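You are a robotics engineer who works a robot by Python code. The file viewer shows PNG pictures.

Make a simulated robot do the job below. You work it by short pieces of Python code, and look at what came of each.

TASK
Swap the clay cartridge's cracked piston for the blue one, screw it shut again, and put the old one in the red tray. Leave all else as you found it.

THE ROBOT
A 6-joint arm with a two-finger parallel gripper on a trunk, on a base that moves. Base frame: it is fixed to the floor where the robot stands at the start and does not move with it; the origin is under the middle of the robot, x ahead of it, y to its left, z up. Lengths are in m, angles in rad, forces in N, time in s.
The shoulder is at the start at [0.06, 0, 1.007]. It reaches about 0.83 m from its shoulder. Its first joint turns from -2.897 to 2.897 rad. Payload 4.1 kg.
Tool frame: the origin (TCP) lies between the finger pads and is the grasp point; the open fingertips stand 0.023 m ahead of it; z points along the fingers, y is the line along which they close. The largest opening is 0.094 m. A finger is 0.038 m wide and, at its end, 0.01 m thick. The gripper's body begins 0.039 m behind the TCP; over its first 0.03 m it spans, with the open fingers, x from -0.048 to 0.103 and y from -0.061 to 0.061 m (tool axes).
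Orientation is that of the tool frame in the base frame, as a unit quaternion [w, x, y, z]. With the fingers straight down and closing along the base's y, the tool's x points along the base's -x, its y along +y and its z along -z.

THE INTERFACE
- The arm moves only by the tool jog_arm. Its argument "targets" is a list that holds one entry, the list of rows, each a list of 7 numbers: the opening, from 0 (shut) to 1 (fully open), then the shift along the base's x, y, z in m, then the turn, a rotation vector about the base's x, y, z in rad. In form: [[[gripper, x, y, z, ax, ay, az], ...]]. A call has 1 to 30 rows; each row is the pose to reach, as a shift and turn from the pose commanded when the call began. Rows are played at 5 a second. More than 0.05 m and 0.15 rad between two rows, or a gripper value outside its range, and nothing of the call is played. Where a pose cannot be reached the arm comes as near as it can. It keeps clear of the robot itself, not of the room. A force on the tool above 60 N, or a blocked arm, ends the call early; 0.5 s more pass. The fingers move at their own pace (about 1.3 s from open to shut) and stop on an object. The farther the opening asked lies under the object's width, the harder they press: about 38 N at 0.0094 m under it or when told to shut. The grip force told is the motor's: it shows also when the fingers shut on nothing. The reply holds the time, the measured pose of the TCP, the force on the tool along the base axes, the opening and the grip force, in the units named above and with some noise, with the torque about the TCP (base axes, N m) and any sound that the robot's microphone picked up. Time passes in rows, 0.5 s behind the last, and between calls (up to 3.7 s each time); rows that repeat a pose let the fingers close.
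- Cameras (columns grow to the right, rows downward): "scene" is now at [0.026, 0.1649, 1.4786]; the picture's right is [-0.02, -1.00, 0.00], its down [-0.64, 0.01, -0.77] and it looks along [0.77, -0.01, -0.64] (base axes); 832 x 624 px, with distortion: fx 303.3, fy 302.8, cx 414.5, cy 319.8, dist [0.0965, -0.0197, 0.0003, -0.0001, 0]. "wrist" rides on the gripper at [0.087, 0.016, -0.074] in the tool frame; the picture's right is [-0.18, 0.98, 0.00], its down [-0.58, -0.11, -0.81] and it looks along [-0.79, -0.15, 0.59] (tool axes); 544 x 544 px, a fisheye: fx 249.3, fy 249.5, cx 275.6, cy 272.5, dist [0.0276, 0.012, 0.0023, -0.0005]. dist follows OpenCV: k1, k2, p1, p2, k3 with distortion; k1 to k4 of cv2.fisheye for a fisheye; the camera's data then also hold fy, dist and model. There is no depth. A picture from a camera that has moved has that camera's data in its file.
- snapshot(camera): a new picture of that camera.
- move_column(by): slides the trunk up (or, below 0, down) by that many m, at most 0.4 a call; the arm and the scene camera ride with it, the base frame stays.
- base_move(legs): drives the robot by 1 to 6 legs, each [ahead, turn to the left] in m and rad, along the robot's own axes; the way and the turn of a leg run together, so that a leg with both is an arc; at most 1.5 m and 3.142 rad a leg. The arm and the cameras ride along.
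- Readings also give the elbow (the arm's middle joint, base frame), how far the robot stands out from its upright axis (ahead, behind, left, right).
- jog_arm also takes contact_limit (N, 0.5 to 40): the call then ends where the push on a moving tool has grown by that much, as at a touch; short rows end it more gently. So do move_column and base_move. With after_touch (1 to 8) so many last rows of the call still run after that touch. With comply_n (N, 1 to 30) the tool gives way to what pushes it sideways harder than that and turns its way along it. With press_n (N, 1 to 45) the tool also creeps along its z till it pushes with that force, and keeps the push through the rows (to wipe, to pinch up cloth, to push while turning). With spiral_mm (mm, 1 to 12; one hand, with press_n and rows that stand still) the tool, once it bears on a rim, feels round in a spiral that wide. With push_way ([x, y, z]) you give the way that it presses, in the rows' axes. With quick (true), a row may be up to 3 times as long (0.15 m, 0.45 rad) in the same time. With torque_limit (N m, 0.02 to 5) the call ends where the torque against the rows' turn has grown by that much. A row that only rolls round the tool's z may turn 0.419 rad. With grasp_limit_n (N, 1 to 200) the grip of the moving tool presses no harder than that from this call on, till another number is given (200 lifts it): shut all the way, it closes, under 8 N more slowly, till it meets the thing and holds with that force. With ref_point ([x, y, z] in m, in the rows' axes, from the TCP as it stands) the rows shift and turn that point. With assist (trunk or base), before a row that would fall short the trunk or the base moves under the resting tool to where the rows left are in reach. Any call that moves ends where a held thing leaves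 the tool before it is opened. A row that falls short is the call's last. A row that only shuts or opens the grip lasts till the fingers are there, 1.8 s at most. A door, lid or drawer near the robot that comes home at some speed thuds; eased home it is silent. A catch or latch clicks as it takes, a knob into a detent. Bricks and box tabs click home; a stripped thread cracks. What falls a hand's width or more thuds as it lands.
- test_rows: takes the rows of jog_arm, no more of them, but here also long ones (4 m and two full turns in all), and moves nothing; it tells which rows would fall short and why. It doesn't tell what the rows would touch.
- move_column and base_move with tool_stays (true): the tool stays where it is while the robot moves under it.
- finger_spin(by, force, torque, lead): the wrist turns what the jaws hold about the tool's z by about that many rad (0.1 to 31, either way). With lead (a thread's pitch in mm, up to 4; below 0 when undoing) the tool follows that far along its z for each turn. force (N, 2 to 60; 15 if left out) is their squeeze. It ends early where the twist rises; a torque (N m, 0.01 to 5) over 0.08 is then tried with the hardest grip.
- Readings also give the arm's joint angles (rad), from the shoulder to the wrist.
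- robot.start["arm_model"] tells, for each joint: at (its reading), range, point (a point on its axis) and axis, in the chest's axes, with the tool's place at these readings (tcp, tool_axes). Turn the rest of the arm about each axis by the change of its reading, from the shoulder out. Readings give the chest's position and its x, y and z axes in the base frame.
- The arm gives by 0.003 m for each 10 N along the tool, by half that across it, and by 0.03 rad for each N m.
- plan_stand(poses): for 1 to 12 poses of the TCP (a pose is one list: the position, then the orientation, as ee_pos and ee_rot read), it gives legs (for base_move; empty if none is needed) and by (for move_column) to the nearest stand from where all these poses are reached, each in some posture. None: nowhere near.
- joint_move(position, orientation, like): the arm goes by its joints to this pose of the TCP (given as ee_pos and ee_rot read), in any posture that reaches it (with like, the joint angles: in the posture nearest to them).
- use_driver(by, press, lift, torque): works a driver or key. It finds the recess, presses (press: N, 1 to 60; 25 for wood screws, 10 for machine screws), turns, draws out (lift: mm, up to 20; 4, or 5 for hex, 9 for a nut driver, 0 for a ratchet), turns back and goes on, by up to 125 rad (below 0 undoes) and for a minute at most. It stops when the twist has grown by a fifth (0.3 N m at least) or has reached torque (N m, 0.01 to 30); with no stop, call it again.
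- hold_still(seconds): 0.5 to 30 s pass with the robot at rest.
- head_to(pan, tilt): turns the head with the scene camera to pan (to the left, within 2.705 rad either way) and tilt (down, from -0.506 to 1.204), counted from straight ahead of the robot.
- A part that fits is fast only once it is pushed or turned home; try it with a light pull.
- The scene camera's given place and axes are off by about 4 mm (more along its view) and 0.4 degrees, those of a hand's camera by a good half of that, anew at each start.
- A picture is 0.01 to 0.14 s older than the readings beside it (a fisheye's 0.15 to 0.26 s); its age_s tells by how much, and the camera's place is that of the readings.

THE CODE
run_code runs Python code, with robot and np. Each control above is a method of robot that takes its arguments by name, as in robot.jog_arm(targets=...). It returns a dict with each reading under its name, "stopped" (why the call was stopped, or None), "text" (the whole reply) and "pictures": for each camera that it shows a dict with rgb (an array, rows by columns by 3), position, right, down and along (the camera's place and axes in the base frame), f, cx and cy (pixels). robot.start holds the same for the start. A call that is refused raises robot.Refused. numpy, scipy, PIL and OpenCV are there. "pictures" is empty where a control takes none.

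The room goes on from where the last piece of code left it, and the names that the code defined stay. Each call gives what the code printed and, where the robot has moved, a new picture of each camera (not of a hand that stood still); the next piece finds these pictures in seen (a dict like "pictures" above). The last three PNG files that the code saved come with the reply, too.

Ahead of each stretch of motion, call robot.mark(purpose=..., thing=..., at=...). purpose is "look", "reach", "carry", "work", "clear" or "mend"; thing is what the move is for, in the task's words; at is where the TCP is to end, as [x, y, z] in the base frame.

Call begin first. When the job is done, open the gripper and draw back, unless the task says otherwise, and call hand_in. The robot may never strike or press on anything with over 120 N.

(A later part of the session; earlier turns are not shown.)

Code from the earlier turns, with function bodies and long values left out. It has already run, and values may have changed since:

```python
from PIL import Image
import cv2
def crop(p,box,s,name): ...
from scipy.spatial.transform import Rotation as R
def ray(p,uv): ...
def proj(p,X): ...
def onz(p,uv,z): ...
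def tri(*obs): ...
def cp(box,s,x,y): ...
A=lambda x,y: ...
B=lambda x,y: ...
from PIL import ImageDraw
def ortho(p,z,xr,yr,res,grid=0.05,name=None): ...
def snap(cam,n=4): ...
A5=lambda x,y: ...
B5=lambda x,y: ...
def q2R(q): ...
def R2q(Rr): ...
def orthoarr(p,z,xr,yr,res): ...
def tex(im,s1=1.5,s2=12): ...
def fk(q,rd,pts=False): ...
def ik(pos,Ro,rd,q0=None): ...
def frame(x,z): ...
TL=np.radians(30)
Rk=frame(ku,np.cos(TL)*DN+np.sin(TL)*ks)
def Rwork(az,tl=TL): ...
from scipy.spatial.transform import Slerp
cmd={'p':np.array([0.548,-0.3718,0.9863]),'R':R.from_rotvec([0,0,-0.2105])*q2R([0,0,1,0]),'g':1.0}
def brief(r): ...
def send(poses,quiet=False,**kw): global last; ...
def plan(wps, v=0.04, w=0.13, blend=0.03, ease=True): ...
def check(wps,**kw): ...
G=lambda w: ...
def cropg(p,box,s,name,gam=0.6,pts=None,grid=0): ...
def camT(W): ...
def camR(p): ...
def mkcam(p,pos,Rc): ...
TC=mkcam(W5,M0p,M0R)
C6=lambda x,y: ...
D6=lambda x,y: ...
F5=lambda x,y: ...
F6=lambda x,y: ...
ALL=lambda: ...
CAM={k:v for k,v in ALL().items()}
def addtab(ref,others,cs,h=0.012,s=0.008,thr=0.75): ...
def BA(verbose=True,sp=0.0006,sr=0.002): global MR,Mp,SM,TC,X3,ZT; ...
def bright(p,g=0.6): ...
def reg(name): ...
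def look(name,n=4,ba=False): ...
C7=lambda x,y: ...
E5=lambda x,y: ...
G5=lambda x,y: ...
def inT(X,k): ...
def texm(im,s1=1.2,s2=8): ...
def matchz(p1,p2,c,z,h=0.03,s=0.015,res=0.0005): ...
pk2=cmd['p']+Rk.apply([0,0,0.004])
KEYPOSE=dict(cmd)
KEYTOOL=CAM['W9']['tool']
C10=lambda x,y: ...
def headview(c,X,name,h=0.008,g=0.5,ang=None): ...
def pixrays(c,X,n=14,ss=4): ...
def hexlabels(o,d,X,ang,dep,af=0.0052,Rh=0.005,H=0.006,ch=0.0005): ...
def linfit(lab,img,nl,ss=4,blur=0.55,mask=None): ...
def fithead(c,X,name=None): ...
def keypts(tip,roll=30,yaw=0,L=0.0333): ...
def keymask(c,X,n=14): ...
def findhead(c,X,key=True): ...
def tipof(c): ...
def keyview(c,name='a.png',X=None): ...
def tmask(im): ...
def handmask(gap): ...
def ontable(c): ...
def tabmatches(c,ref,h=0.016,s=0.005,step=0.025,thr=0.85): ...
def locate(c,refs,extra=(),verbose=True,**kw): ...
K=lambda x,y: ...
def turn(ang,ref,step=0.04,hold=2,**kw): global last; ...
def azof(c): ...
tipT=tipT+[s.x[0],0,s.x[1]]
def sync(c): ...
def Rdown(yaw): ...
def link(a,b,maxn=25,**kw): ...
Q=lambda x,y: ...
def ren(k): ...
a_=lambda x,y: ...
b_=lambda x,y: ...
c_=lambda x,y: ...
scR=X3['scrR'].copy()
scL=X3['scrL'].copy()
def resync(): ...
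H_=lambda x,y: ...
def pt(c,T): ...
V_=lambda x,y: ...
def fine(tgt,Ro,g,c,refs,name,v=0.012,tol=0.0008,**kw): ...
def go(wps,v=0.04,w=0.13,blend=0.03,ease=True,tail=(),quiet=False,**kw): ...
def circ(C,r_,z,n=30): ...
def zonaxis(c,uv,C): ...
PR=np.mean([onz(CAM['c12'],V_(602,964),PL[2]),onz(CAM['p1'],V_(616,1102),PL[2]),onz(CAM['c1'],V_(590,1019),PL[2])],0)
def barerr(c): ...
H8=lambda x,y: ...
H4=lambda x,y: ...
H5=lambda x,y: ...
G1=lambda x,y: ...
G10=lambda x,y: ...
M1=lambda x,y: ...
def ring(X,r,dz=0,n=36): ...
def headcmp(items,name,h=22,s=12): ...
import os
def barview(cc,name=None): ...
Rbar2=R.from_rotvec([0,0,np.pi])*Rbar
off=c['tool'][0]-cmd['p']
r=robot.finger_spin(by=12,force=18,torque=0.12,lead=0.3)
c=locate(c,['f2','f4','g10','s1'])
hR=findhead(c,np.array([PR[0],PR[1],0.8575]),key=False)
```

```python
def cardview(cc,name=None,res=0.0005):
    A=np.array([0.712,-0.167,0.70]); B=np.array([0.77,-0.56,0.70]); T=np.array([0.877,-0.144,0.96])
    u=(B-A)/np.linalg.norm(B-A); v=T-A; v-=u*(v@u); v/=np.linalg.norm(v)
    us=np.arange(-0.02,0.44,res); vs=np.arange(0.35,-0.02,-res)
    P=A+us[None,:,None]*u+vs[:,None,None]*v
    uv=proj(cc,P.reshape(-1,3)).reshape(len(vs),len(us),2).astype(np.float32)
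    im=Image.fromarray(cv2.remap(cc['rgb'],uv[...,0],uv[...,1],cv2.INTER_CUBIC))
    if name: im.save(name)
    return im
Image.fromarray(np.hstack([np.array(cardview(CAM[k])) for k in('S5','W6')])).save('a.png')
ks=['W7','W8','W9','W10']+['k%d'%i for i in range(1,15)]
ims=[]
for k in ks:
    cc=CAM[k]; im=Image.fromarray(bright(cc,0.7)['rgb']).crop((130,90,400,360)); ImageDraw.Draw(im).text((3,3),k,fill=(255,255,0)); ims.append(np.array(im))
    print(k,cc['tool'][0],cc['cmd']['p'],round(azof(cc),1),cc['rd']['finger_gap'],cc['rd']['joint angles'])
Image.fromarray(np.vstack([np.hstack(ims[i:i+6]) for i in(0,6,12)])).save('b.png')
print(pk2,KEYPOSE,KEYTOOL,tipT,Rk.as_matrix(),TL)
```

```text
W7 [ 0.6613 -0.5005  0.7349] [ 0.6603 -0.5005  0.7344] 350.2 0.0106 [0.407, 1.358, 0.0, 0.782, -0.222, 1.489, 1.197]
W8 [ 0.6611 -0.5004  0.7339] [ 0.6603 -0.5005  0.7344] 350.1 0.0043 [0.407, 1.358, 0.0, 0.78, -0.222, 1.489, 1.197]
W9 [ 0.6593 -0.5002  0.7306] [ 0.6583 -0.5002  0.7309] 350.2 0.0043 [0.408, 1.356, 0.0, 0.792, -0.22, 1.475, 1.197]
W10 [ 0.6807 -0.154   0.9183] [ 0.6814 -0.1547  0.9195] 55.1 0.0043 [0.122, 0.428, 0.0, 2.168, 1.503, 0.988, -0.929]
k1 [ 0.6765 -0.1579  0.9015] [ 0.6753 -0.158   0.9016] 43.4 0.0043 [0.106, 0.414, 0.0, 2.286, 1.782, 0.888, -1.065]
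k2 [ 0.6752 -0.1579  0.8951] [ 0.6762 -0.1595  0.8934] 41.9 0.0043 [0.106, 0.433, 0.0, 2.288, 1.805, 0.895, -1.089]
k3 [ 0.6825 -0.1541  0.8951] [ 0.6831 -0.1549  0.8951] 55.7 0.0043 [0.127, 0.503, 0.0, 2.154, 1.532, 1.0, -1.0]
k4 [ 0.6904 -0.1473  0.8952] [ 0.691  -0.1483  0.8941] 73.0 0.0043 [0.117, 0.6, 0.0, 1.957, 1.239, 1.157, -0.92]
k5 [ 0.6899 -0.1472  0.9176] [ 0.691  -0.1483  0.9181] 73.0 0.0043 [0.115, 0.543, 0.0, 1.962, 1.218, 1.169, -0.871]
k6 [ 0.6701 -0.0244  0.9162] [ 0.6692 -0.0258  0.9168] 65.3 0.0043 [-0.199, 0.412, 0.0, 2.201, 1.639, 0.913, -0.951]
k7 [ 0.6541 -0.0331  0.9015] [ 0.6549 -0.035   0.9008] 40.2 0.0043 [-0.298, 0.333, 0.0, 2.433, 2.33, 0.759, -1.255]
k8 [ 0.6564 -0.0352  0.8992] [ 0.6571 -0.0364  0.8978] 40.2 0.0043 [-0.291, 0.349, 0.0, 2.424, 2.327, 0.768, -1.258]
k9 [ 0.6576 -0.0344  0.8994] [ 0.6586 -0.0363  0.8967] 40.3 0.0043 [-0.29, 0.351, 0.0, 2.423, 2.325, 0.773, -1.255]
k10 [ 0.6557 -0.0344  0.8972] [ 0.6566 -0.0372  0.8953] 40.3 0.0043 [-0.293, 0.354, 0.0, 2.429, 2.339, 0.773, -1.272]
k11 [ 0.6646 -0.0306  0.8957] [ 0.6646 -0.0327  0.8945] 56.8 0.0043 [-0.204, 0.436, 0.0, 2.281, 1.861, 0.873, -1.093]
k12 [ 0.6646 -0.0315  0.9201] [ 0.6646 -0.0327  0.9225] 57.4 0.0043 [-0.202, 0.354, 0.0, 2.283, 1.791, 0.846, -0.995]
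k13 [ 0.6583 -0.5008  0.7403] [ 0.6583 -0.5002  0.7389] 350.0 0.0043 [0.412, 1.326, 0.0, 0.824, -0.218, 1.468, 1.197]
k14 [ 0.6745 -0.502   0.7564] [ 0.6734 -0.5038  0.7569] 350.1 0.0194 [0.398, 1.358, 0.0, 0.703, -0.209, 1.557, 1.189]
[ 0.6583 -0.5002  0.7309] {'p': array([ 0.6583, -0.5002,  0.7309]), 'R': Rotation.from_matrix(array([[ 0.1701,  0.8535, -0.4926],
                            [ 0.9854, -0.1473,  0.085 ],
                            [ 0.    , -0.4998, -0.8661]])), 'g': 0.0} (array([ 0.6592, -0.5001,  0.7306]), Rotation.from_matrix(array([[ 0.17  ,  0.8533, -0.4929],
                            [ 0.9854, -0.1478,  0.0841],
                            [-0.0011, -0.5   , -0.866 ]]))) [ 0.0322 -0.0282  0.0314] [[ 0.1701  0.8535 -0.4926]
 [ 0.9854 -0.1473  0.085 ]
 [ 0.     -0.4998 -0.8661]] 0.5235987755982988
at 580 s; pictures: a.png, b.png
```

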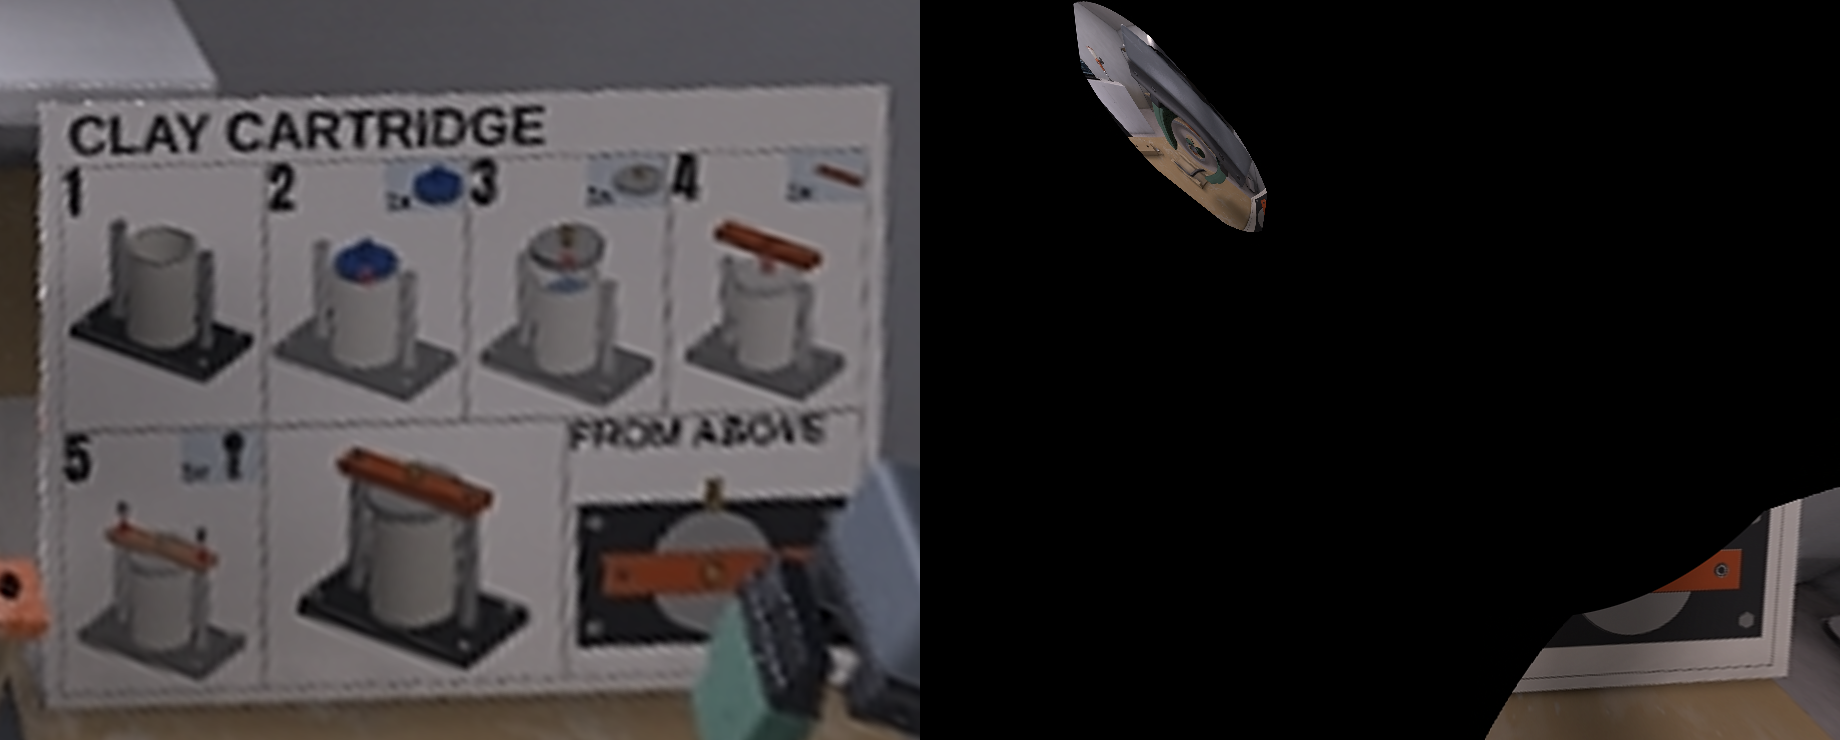

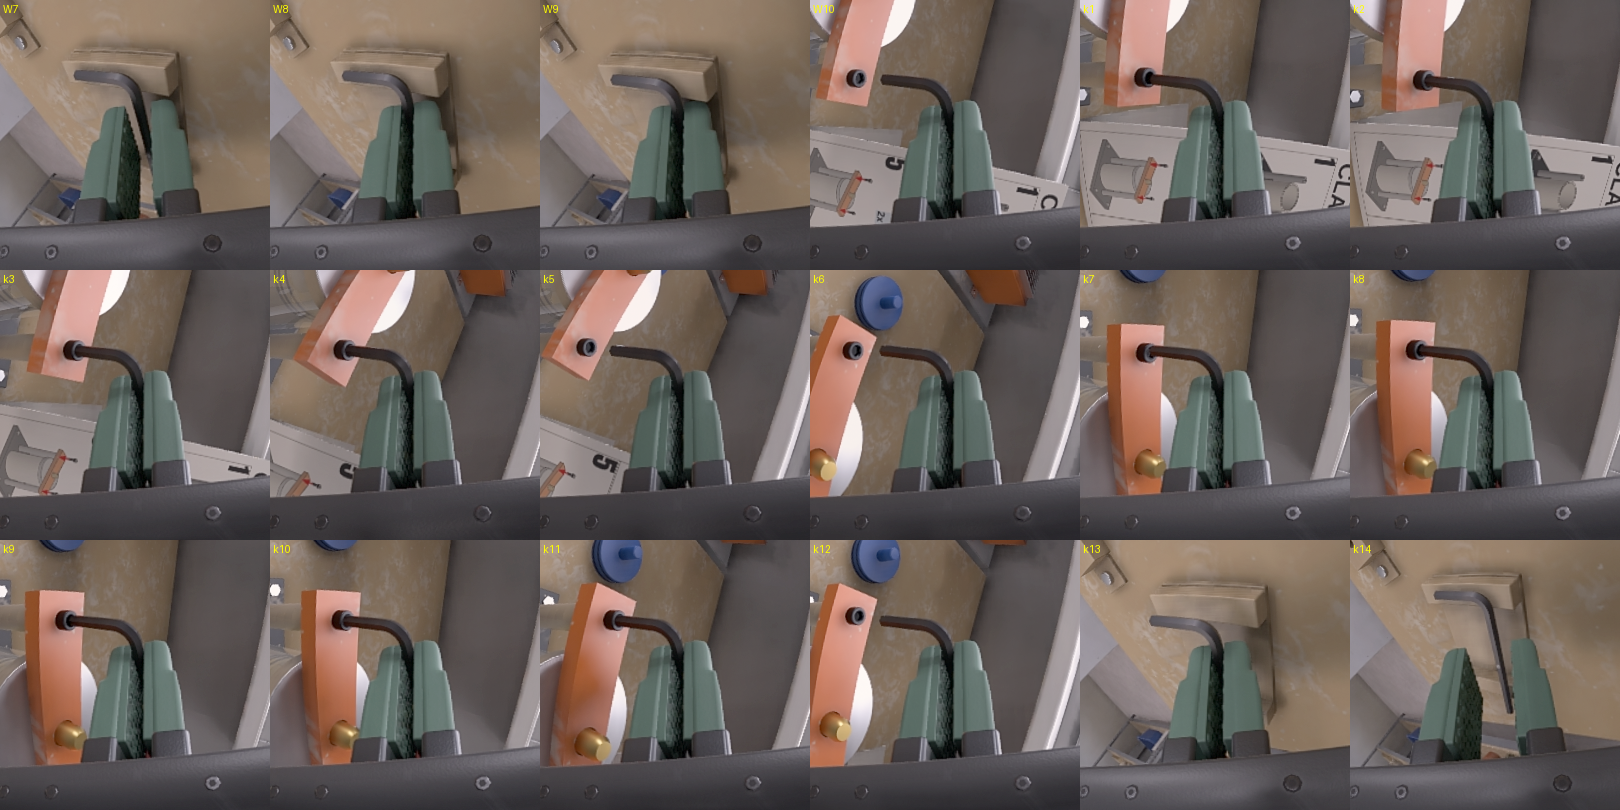

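```python
tipT=np.array([0.0319,-0.0282,0.0329])
zk=Rk.apply([0,0,1])
Rm=Slerp([0,1],R.concatenate([cmd['R'],Rk]))([0.6])[0]
wps=[(cmd['p']+[0,0,0.022],None,None),([0.665,-0.36,0.875],Rm,G(0.014)),(pk2-0.06*zk,Rk,G(0.012)),(pk2-0.018*zk,None,None)]
check(wps,blend=0.02)
robot.mark(purpose="reach",thing="hex key",at=list(map(float,pk2)))
go(wps,blend=0.02,tail=[G(0.012)],grasp_limit_n=200)
c=look('q1'); c=locate(c,['W9','W6','k14','k13'],h=0.01); CAM['q1']=c
print(c['tool'][0],KEYTOOL[1].inv().apply(c['tool'][0]-KEYTOOL[0]),(c['tool'][1]*KEYTOOL[1].inv()).as_rotvec())
KW=KEYTOOL[0]+KEYTOOL[1].apply(keypts(tipT))
ims=[]
for k in('q1','k14','W9'):
    cropg(CAM[k],(180,120,330,290),4,'a.png',pts=proj(CAM[k],KW)); ims.append(np.array(Image.open('a.png')))
Image.fromarray(np.hstack(ims)).save('a.png')
```

```text
[ 0.664 -0.125  0.892] [-0.29  0.4   1.95 -0.    0.79  1.13] 0.0
[ 0.664 -0.153  0.896] [-0.23  0.41  1.93 -0.01  0.84  1.12] 0.0
[ 0.664 -0.192  0.892] [-0.14  0.44  1.89 -0.02  0.9   1.11] 0.0
[ 0.665 -0.23   0.888] [-0.06  0.48  1.83 -0.04  0.96  1.1 ] 0.0
[ 0.665 -0.269  0.884] [ 0.02  0.54  1.77 -0.06  1.03  1.1 ] 0.0
[ 0.665 -0.307  0.88 ] [ 0.1   0.6   1.68 -0.09  1.1   1.11] 0.0
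[ 0.665 -0.346  0.876] [ 0.17  0.67  1.58 -0.11  1.17  1.11] 0.0
[ 0.668 -0.381  0.862] [ 0.22  0.77  1.46 -0.14  1.24  1.13] 0.0
[ 0.673 -0.414  0.841] [ 0.27  0.89  1.31 -0.16  1.31  1.15] 0.0
[ 0.679 -0.446  0.821] [ 0.31  1.03  1.12 -0.17  1.4   1.16] 0.0
[ 0.684 -0.478  0.8  ] [ 0.36  1.19  0.88 -0.19  1.52  1.18] 0.0
[ 0.684 -0.503  0.777] [ 0.39  1.37  0.62 -0.21  1.64  1.18] 0.0
[ 0.673 -0.503  0.757] [ 0.4   1.36  0.7  -0.21  1.56  1.19] 0.0
[ 0.667 -0.502  0.746] [ 0.4   1.35  0.75 -0.21  1.52  1.19] 0.0
time_s: 583.0 | ee_pos: [0.6659, -0.5052, 0.7457] | ee_rot: [-0.2, 0.739, 0.621, -0.168] | ft_force: [-0.2, 0.1, -0.2] | torque: [0.02, 0.0, 0.01] | finger_gap: 0.0131 | gripper_force: 0.0 | joint angles: [0.407, 1.358, 0.0, 0.738, -0.218, 1.529, 1.189] | joints allow a turn about the tool's z of: [1.745, -4.189] | chest position: [0.1864, -0.1475, 1.0061]
stopped: None  meas-cmd [-0.0013 -0.0035 -0.0008] [ 0.001   0.005  -0.0022]
locate n 26 inl 19 med 0.28 corr [ 0.0017 -0.0033  0.0037  0.0327 -0.026   0.0026] sd [0.0003 0.0004 0.0005] tool-cmd [-0.0002 -0.0042  0.0031]
[ 0.667  -0.506   0.7496] [-0.0045 -0.002  -0.0208] [ 0.0347 -0.0225  0.0015]
at 583 s; pictures: scene, wrist, a.png
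```

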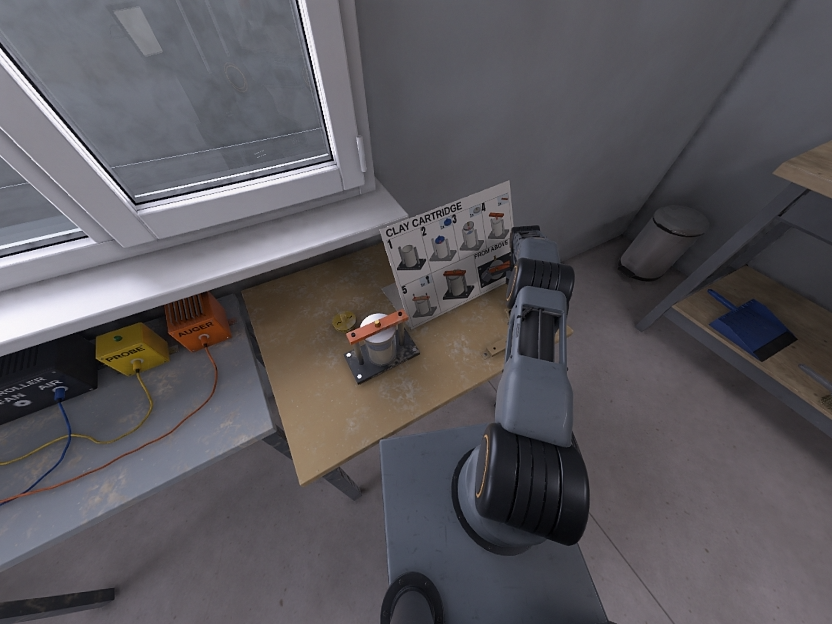

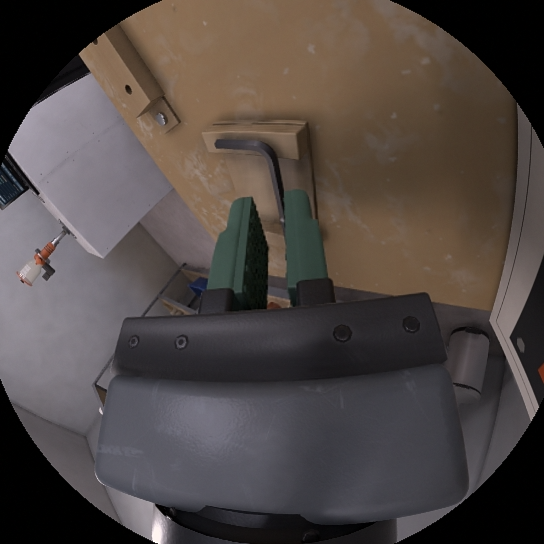

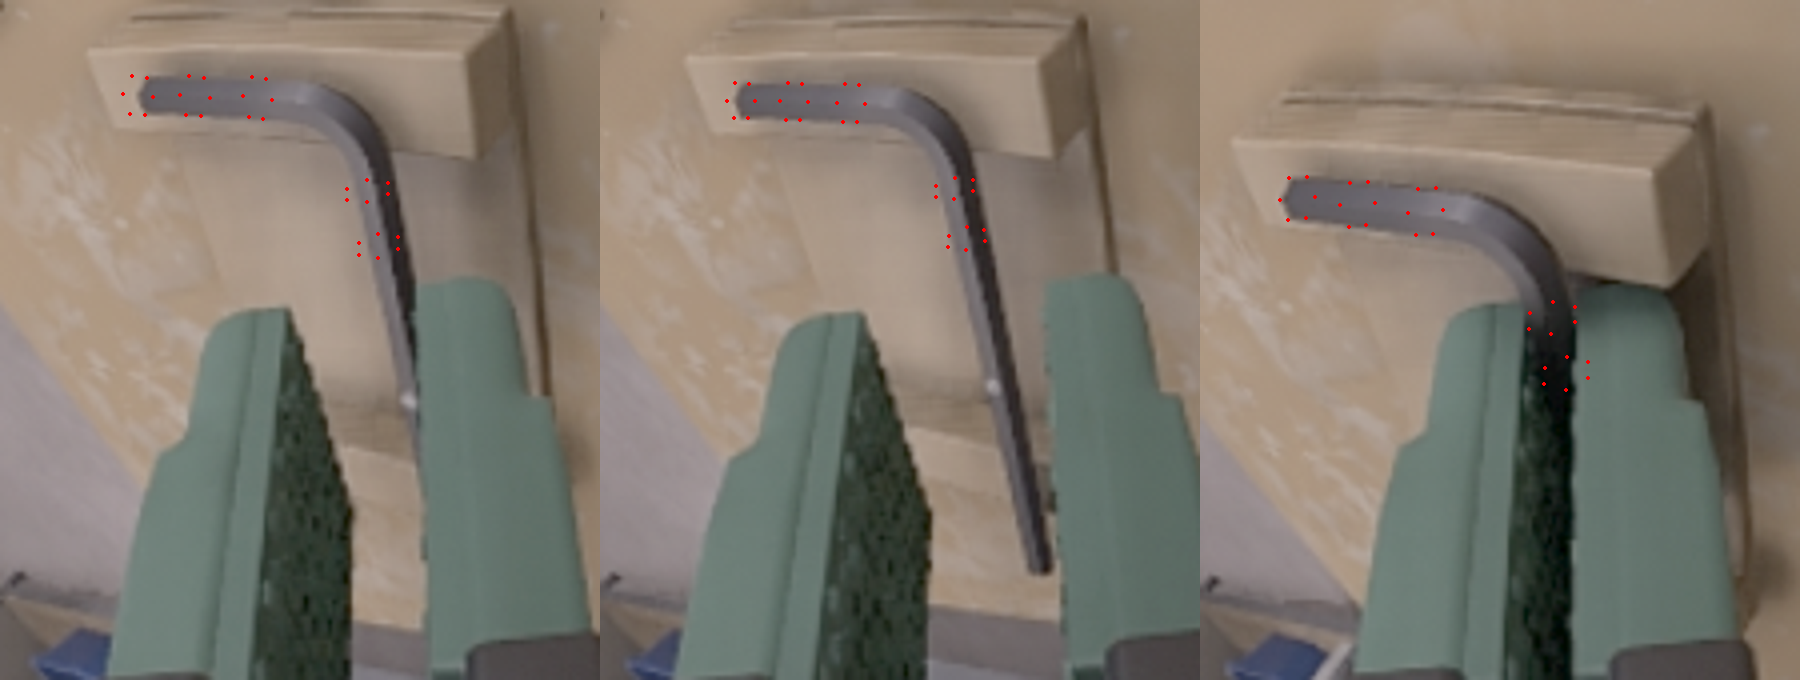

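```python
c0=look('q1')
print(c0['tool'][0],KEYTOOL[1].inv().apply(c0['tool'][0]-KEYTOOL[0]))
for refs in(['W9'],['W6'],['k14'],['k13'],['W7']):
    cc=locate(c0,refs,h=0.009,step=0.012)
    print(refs,KEYTOOL[1].inv().apply(cc['tool'][0]-KEYTOOL[0]),(cc['tool'][1]*KEYTOOL[1].inv()).as_rotvec())
```

```text
[ 0.6653 -0.5027  0.7459] [-0.0015 -0.0021 -0.0165]
locate n 38 inl 17 med 0.56 corr [ 0.0029 -0.0019  0.0049  0.0069  0.0016 -0.0019] sd [0.0001 0.0001 0.0002] tool-cmd [ 0.001  -0.0028  0.0044]
['W9'] [-0.0029 -0.0018 -0.0223] [ 0.0089  0.0051 -0.003 ]
locate n 38 inl 21 med 0.38 corr [ 0.003  -0.0019  0.005   0.0062  0.0028 -0.001 ] sd [0.0001 0.0001 0.0001] tool-cmd [ 0.0012 -0.0029  0.0045]
['W6'] [-0.0029 -0.0017 -0.0225] [ 0.0083  0.0063 -0.0021]
locate n 39 inl 18 med 0.41 corr [ 0.003  -0.0018  0.005   0.0044  0.0035 -0.0017] sd [0.0001 0.0001 0.0001] tool-cmd [ 0.0012 -0.0028  0.0045]
['k14'] [-0.0029 -0.0017 -0.0225] [ 0.0064  0.007  -0.0028]
locate n 37 inl 15 med 0.55 corr [ 0.0032 -0.0016  0.0056  0.0022  0.0051 -0.0003] sd [0.0001 0.0002 0.0002] tool-cmd [ 0.0014 -0.0025  0.005 ]
['k13'] [-0.0025 -0.0019 -0.023 ] [ 0.0042  0.0086 -0.0014]
locate n 38 inl 15 med 0.54 corr [ 0.003  -0.0018  0.005   0.0038  0.0046 -0.0016] sd [0.0001 0.0001 0.0002] tool-cmd [ 0.0012 -0.0027  0.0045]
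['W7'] [-0.0028 -0.0017 -0.0225] [ 0.0058  0.0081 -0.0027]
at 583 s; pictures: none, as the robot has not moved
```

```python
last=robot.hold_still(seconds=0.5); brief(last)
c0=look('q1')
print(c0['tool'][0],KEYTOOL[1].inv().apply(c0['tool'][0]-KEYTOOL[0]))
for refs in(['W9'],['k14'],['W9','W6','k14']):
    c=locate(c0,refs,h=0.009,step=0.012)
    print(refs,KEYTOOL[1].inv().apply(c['tool'][0]-KEYTOOL[0]),(c['tool'][1]*KEYTOOL[1].inv()).as_rotvec())
CAM['q1']=c
ims=[]
for k in('q1','k14','W9'):
    cropg(CAM[k],(180,120,330,290),4,'a.png',pts=proj(CAM[k],KW)); ims.append(np.array(Image.open('a.png')))
Image.fromarray(np.hstack(ims)).save('a.png')
```

```text
time_s: 583.5 | ee_pos: [0.6664, -0.505, 0.7461] | ee_rot: [-0.199, 0.739, 0.622, -0.167] | ft_force: [0.4, 0.1, 0.1] | mean force: [0.2, -0.17, 0.15] | torque: [0.02, 0.02, 0.0] | finger_gap: 0.0131 | gripper_force: 0.1 | joint angles: [0.407, 1.356, 0.0, 0.74, -0.216, 1.529, 1.187] | chest position: [0.1865, -0.1475, 1.0061]
[ 0.6657 -0.5024  0.7463] [-0.0012 -0.0019 -0.017 ]
locate n 75 inl 68 med 0.1 corr [ 0.0005 -0.001   0.0002  0.0011 -0.0014 -0.0002] sd [0. 0. 0.] tool-cmd [-0.0009 -0.0017  0.    ]
['W9'] [-0.0022 -0.0014 -0.0175] [ 0.0028  0.001  -0.0005]
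locate n 82 inl 77 med 0.09 corr [ 0.0005 -0.0011  0.0002  0.0011 -0.0012 -0.0007] sd [0. 0. 0.] tool-cmd [-0.0009 -0.0018  0.    ]
['k14'] [-0.0022 -0.0014 -0.0175] [ 0.0029  0.0011 -0.001 ]
locate n 239 inl 217 med 0.11 corr [ 0.0005 -0.0011  0.0002  0.0011 -0.0013 -0.0005] sd [0. 0. 0.] tool-cmd [-0.0009 -0.0017  0.    ]
['W9', 'W6', 'k14'] [-0.0022 -0.0014 -0.0175] [ 0.0029  0.001  -0.0008]
at 583 s; pictures: scene, wrist, a.png
```

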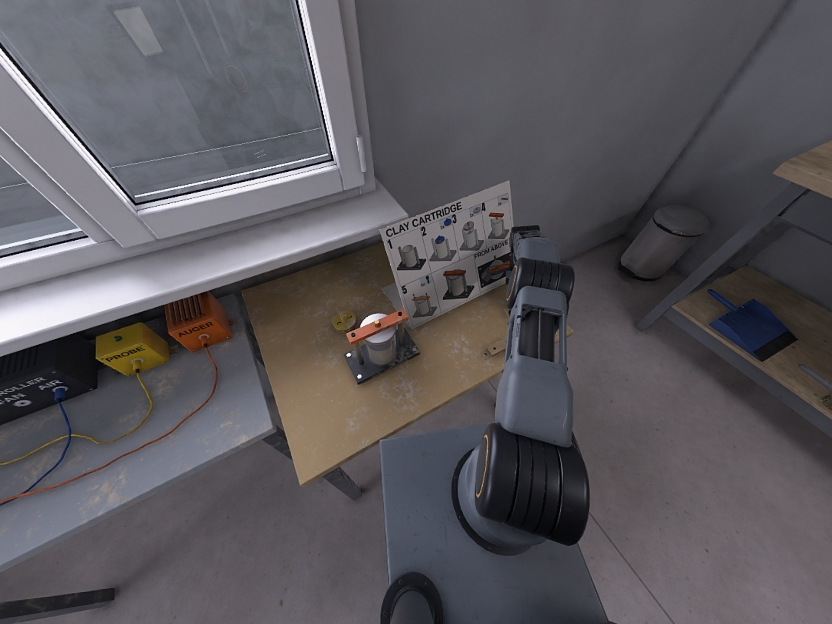

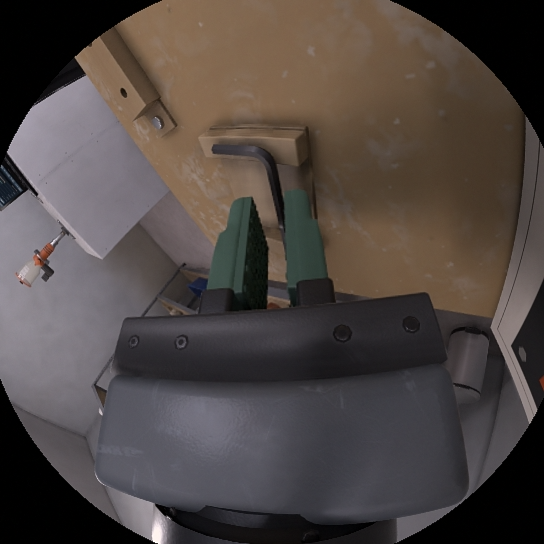

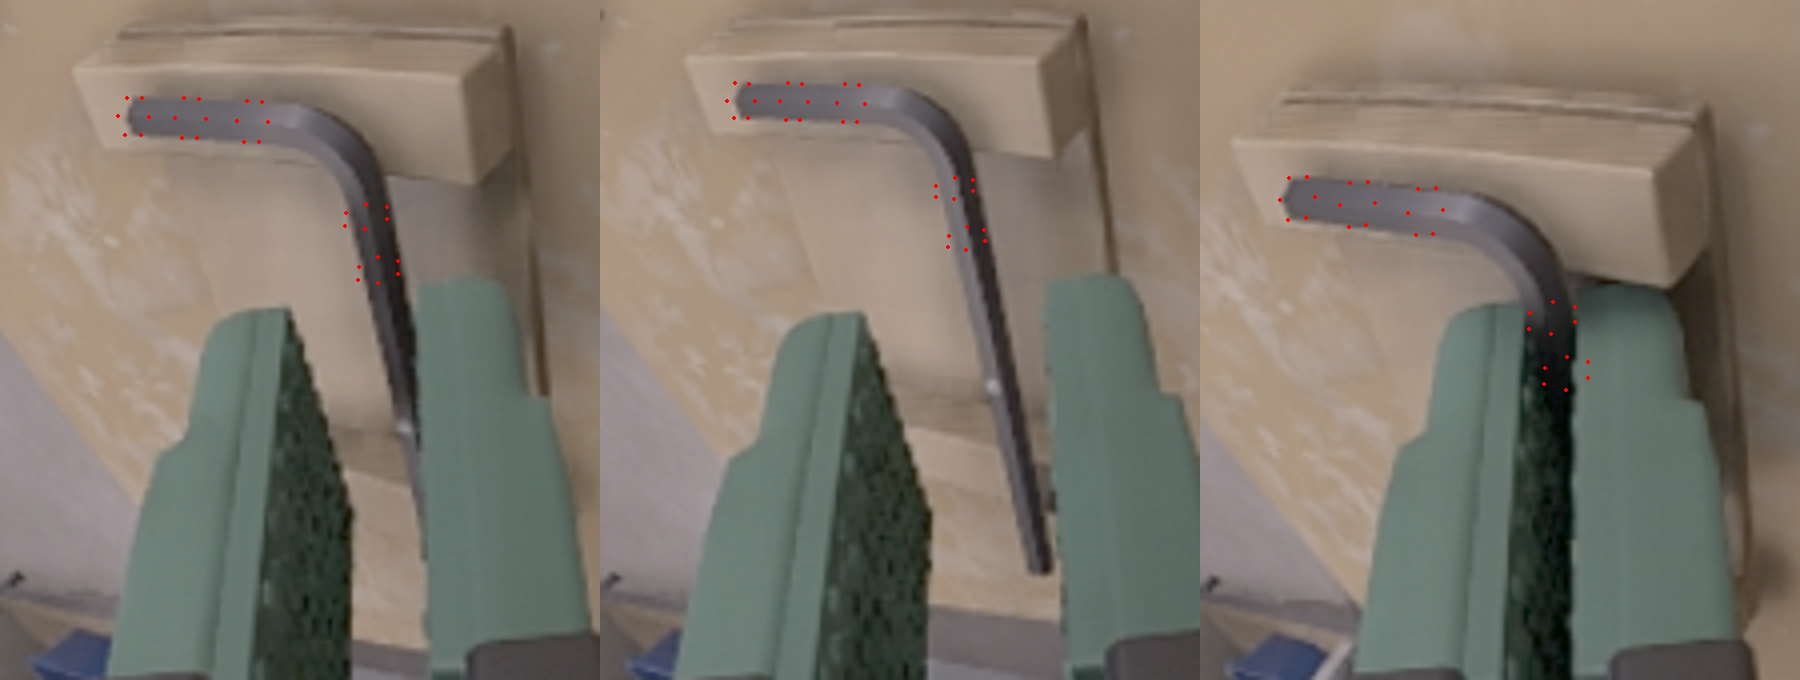

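```python
tgt=cmd['p']+(KEYTOOL[0]-c['tool'][0])+Rk.apply([0.0006,0.0002,-0.0003])
r=go([(tgt,None,G(0.010))],v=0.006,contact_limit=4,tail=[G(0.010)]*2)
c=locate(look('q2'),['W9','q1'],h=0.009,step=0.012); CAM['q2']=c
print(KEYTOOL[1].inv().apply(c['tool'][0]-KEYTOOL[0]),(c['tool'][1]*KEYTOOL[1].inv()).as_rotvec())
ims=[]
for k in('q2','W9'):
    cropg(CAM[k],(180,120,330,290),4,'a.png',pts=proj(TC,keypts(tipT))); ims.append(np.array(Image.open('a.png')))
Image.fromarray(np.hstack(ims)).save('a.png')
```

```text
time_s: 585.0 | ee_pos: [0.6601, -0.5007, 0.7321] | ee_rot: [-0.197, 0.739, 0.622, -0.167] | ft_force: [0.3, -0.1, 1.8] | mean force: [0.57, 0.63, 1.18] | torque: [-0.05, -0.03, 0.0] | finger_gap: 0.0101 | gripper_force: 0.1 | joint angles: [0.407, 1.353, 0.0, 0.796, -0.218, 1.475, 1.199] | joints allow a turn about the tool's z of: [1.745, -4.189] | chest position: [0.1864, -0.1475, 1.0062]
stopped: None  meas-cmd [-0.0004 -0.0029  0.0013] [-0.0019 -0.0006 -0.0001]
locate n 161 inl 147 med 0.1 corr [ 0.0003  0.0005  0.0003  0.0001 -0.0006  0.0002] sd [0. 0. 0.] tool-cmd [-0.0009 -0.0017  0.0004]
[ 0.0006 -0.     -0.0006] [ 0.0021  0.0005 -0.0009]
at 585 s; pictures: scene, wrist, a.png
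```

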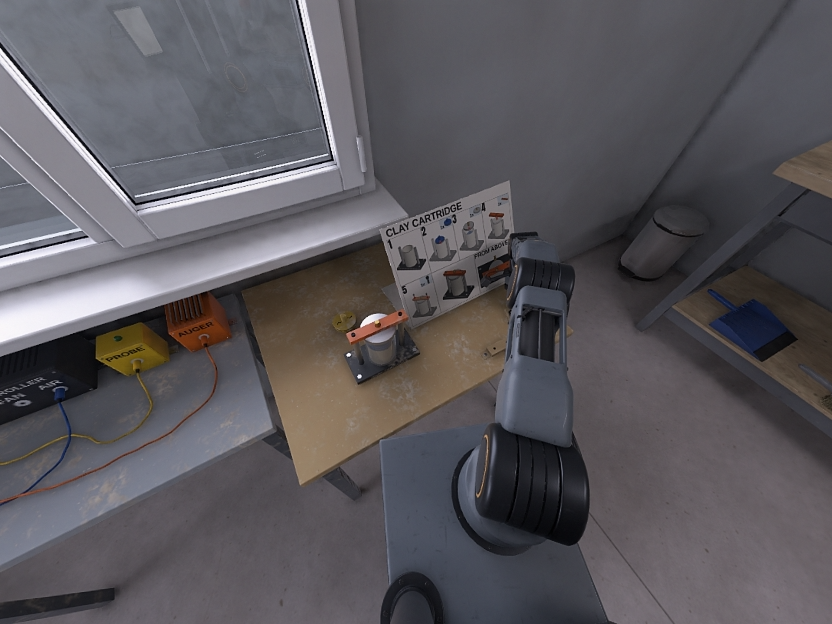

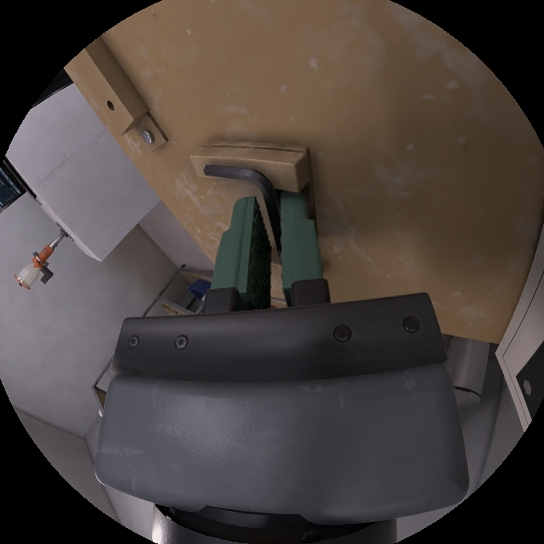

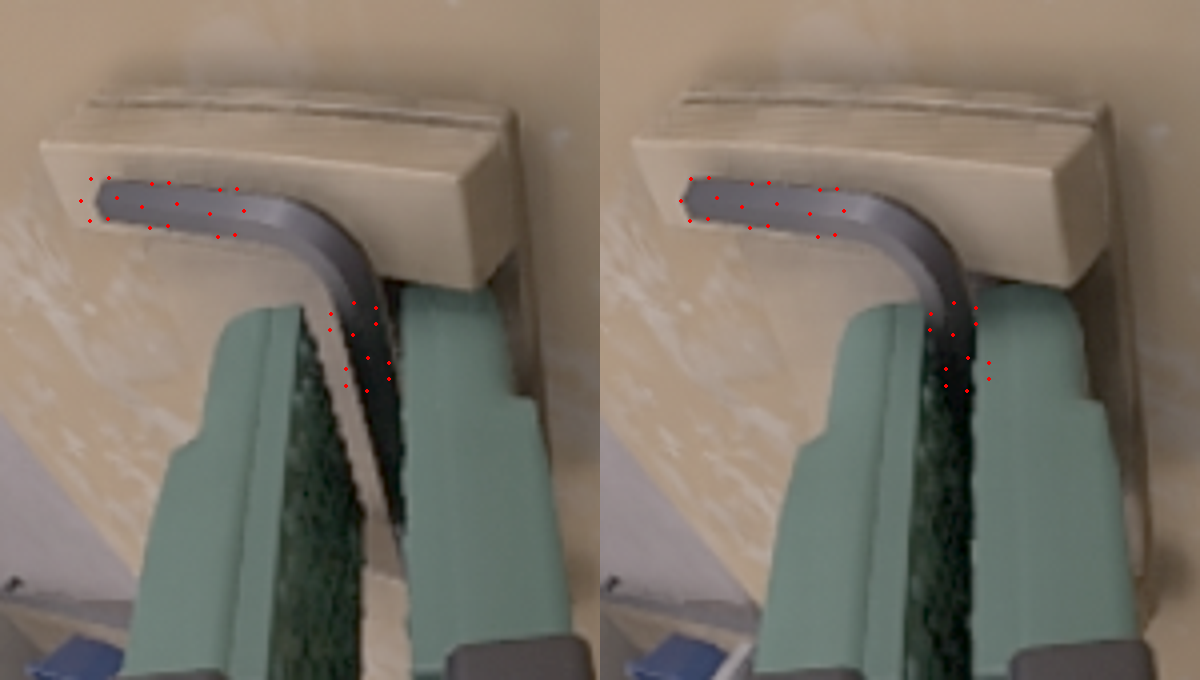

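```python
pk3=cmd['p'].copy()+Rk.apply([-0.0005,0.0003,0])
send([(pk3,Rk,0.0)]*3,grasp_limit_n=200)
c=locate(look('q3'),['W9','q1'],h=0.009,step=0.012); CAM['q3']=c
print(KEYTOOL[1].inv().apply(c['tool'][0]-KEYTOOL[0]))
ims=[]
for k in('q3','W9'):
    cropg(CAM[k],(180,120,330,290),4,'a.png',pts=proj(TC,keypts(tipT))); ims.append(np.array(Image.open('a.png')))
Image.fromarray(np.hstack(ims)).save('a.png')
hL=findhead(CAM['f1'],scL,key=False); hR=findhead(CAM['f5'],np.array([PR[0],PR[1],0.8577]),key=False)
Image.fromarray(np.hstack([np.array(headview(CAM['f1'],hL,None,g=0.5)),np.array(headview(CAM['f5'],hR,None,g=0.35))])).save('b.png')
```

```text
time_s: 586.2 | ee_pos: [0.6601, -0.5007, 0.7317] | ee_rot: [-0.199, 0.738, 0.622, -0.167] | ft_force: [0.1, 0.0, 2.2] | mean force: [-0.62, 0.04, 2.3] | torque: [0.0, 0.01, 0.0] | finger_gap: 0.0039 | gripper_force: 38.2 | joint angles: [0.407, 1.354, 0.0, 0.794, -0.218, 1.477, 1.199] | joints allow a turn about the tool's z of: [1.745, -4.189] | chest position: [0.1864, -0.1474, 1.0061]
stopped: None  meas-cmd [-0.0006 -0.0024  0.0011] [0.0015 0.0022 0.0004]
locate n 164 inl 156 med 0.1 corr [ 0.0003  0.0005  0.0003 -0.0002 -0.001   0.0003] sd [0. 0. 0.] tool-cmd [-0.0011 -0.0012  0.0002]
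[ 0.0006  0.0001 -0.0003]
at 586 s; pictures: scene, wrist, a.png, b.png
```

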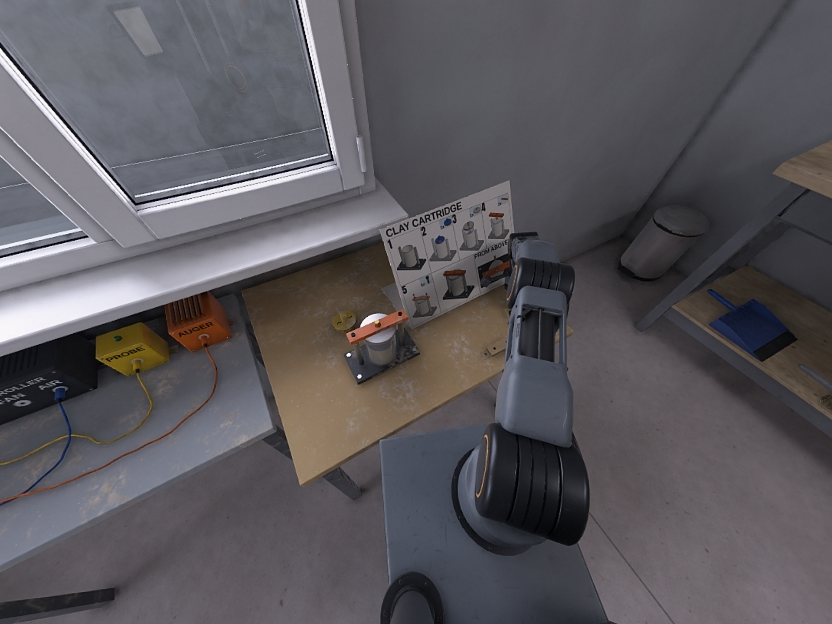

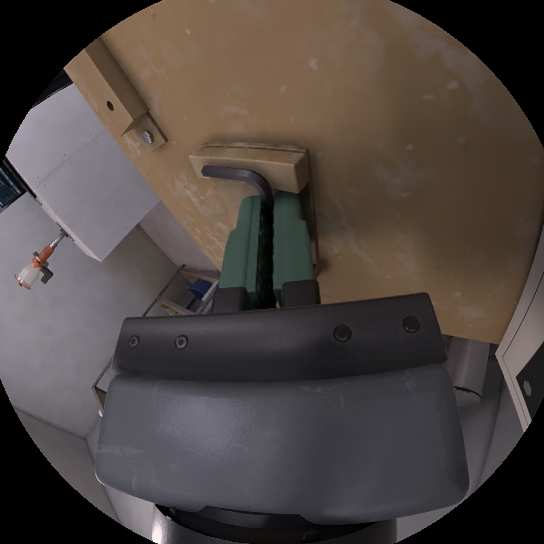

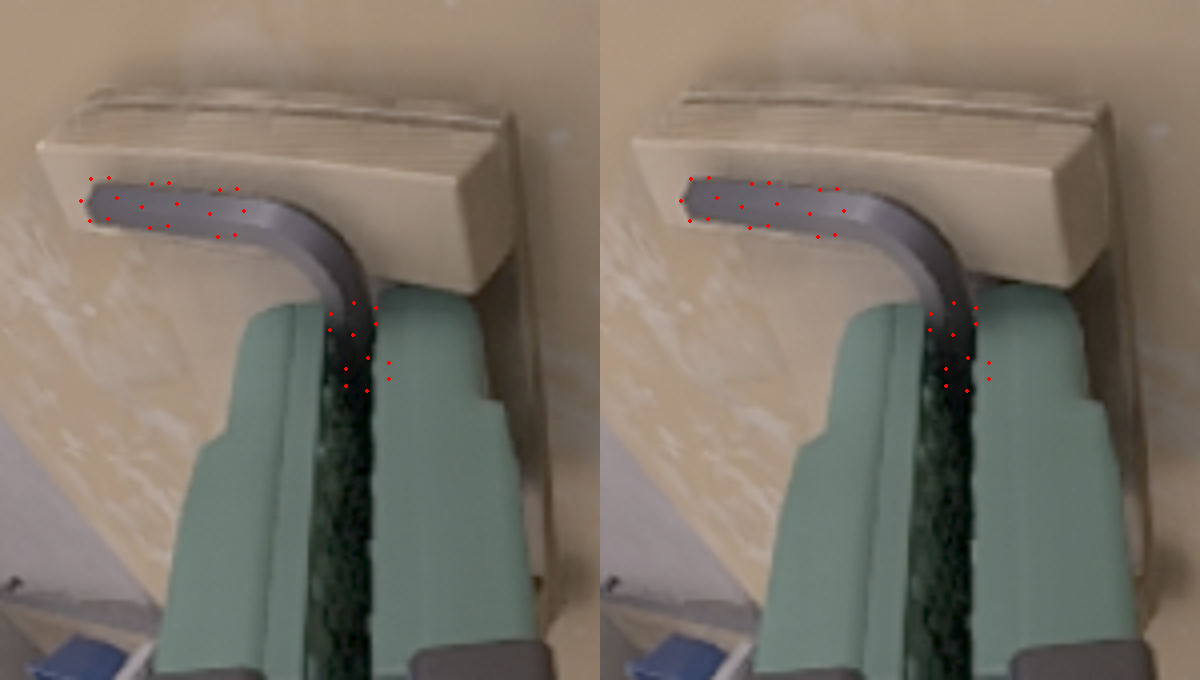

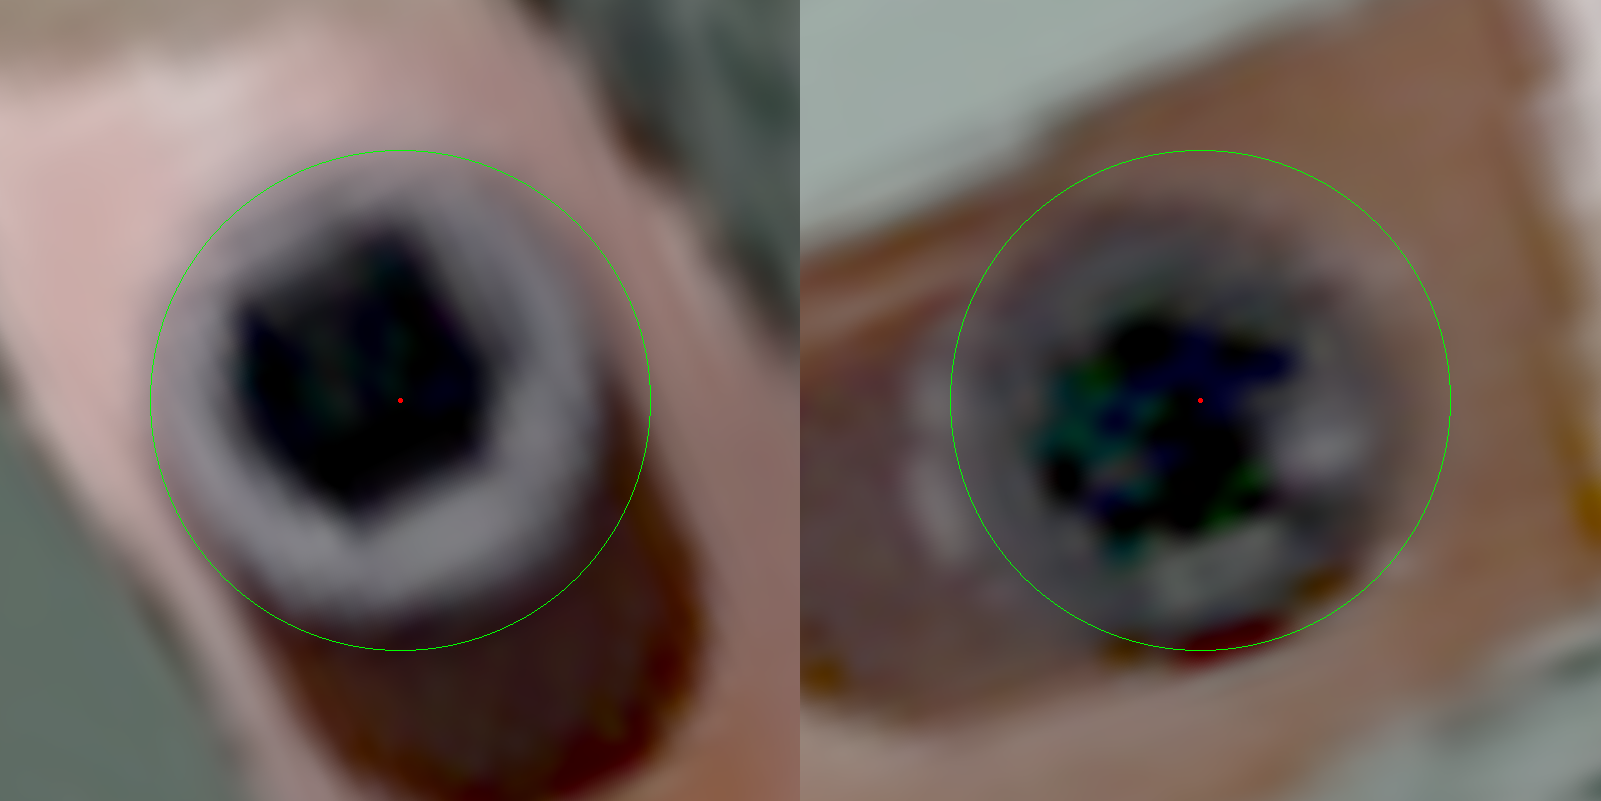

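```python
tipT=np.array([0.0314,-0.0281,0.0329])
sR=np.array([PR[0],PR[1],0.8577]); sL=scL.copy()
Rw=Rwork(np.radians(85))
pw=sR+[0,0,0.016]-Rw.apply(tipT)
Rm=Slerp([0,1],R.concatenate([Rk,Rw]))([0.65])[0]
wps=[(pk3+[0,0,0.045],None,None),([0.66,-0.30,0.925],Rm,None),(pw,Rw,None)]
check(wps)
robot.mark(purpose="carry",thing="hex key to the right screw",at=list(map(float,pw)))
go(wps,tail=[0,0,0])
c=locate(look('q4',n=8),['W10','k5','k4','s1']); CAM['q4']=c
hR=findhead(c,sR); print(hR,tipof(c)-hR,azof(c))
keyview(c,'a.png',hR); headview(c,hR,'b.png')
```

```text
[ 0.661 -0.498  0.746] [ 0.4   1.31  0.82 -0.22  1.49  1.2 ] 0.0
[ 0.661 -0.493  0.775] [ 0.4   1.23  0.9  -0.21  1.49  1.19] 0.0
[ 0.661 -0.479  0.79 ] [ 0.39  1.12  1.05 -0.15  1.4   1.1 ] 0.0
[ 0.661 -0.461  0.804] [ 0.39  1.02  1.18 -0.09  1.32  0.99] 0.0
[ 0.661 -0.443  0.818] [ 0.38  0.94  1.29 -0.02  1.26  0.88] 0.0
[ 0.66  -0.425  0.831] [0.37 0.86 1.38 0.05 1.21 0.75] 0.0
[ 0.66  -0.406  0.845] [0.37 0.8  1.46 0.13 1.18 0.63] 0.0
[ 0.66  -0.388  0.858] [0.36 0.74 1.53 0.21 1.15 0.49] 0.0
[ 0.66  -0.37   0.872] [0.36 0.68 1.59 0.29 1.15 0.36] 0.0
[ 0.66  -0.352  0.886] [0.35 0.63 1.64 0.38 1.15 0.23] 0.0
[ 0.66  -0.334  0.899] [0.35 0.59 1.68 0.46 1.16 0.1 ] 0.0
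[ 0.66  -0.316  0.912] [ 0.34  0.55  1.72  0.54  1.18 -0.03] 0.0
[ 0.662 -0.296  0.921] [ 0.32  0.53  1.75  0.62  1.2  -0.16] 0.0
[ 0.666 -0.27   0.923] [ 0.29  0.52  1.79  0.7   1.21 -0.28] 0.0
[ 0.672 -0.243  0.921] [ 0.26  0.53  1.81  0.79  1.21 -0.41] 0.0
[ 0.678 -0.217  0.919] [ 0.22  0.55  1.83  0.87  1.23 -0.53] 0.0
[ 0.683 -0.19   0.918] [ 0.17  0.57  1.83  0.95  1.25 -0.65] 0.0
[ 0.689 -0.166  0.916] [ 0.13  0.59  1.83  1.01  1.27 -0.76] 0.0
[ 0.692 -0.15   0.915] [ 0.1   0.61  1.83  1.05  1.29 -0.83] 0.0
[ 0.694 -0.142  0.914] [ 0.09  0.62  1.82  1.07  1.3  -0.86] 0.0
time_s: 590.9 | ee_pos: [0.6933, -0.1421, 0.9136] | ee_rot: [0.021, 0.037, 0.865, 0.5] | ft_force: [0.4, -0.7, 0.1] | mean force: [0.09, 0.38, 0.1] | torque: [0.04, 0.02, 0.04] | finger_gap: 0.0039 | gripper_force: 37.7 | joint angles: [0.091, 0.627, 0.0, 1.824, 1.072, 1.304, -0.869] | joints allow a turn about the tool's z of: [3.84, -2.094] | chest position: [0.1865, -0.1474, 1.0061]
stopped: None  meas-cmd [-0.0004 -0.0005 -0.0009] [0.0011 0.0006 0.0022]
locate n 53 inl 42 med 0.12 corr [-0.0001  0.0008  0.0009  0.0008 -0.0014 -0.0006] sd [0.0003 0.0002 0.0004] tool-cmd [-0.0014  0.0012 -0.0001]
[ 0.6636 -0.1241  0.8577] [-0.0013  0.0007  0.0159] 85.2577065473103
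at 591 s; pictures: scene, wrist, a.png, b.png
```

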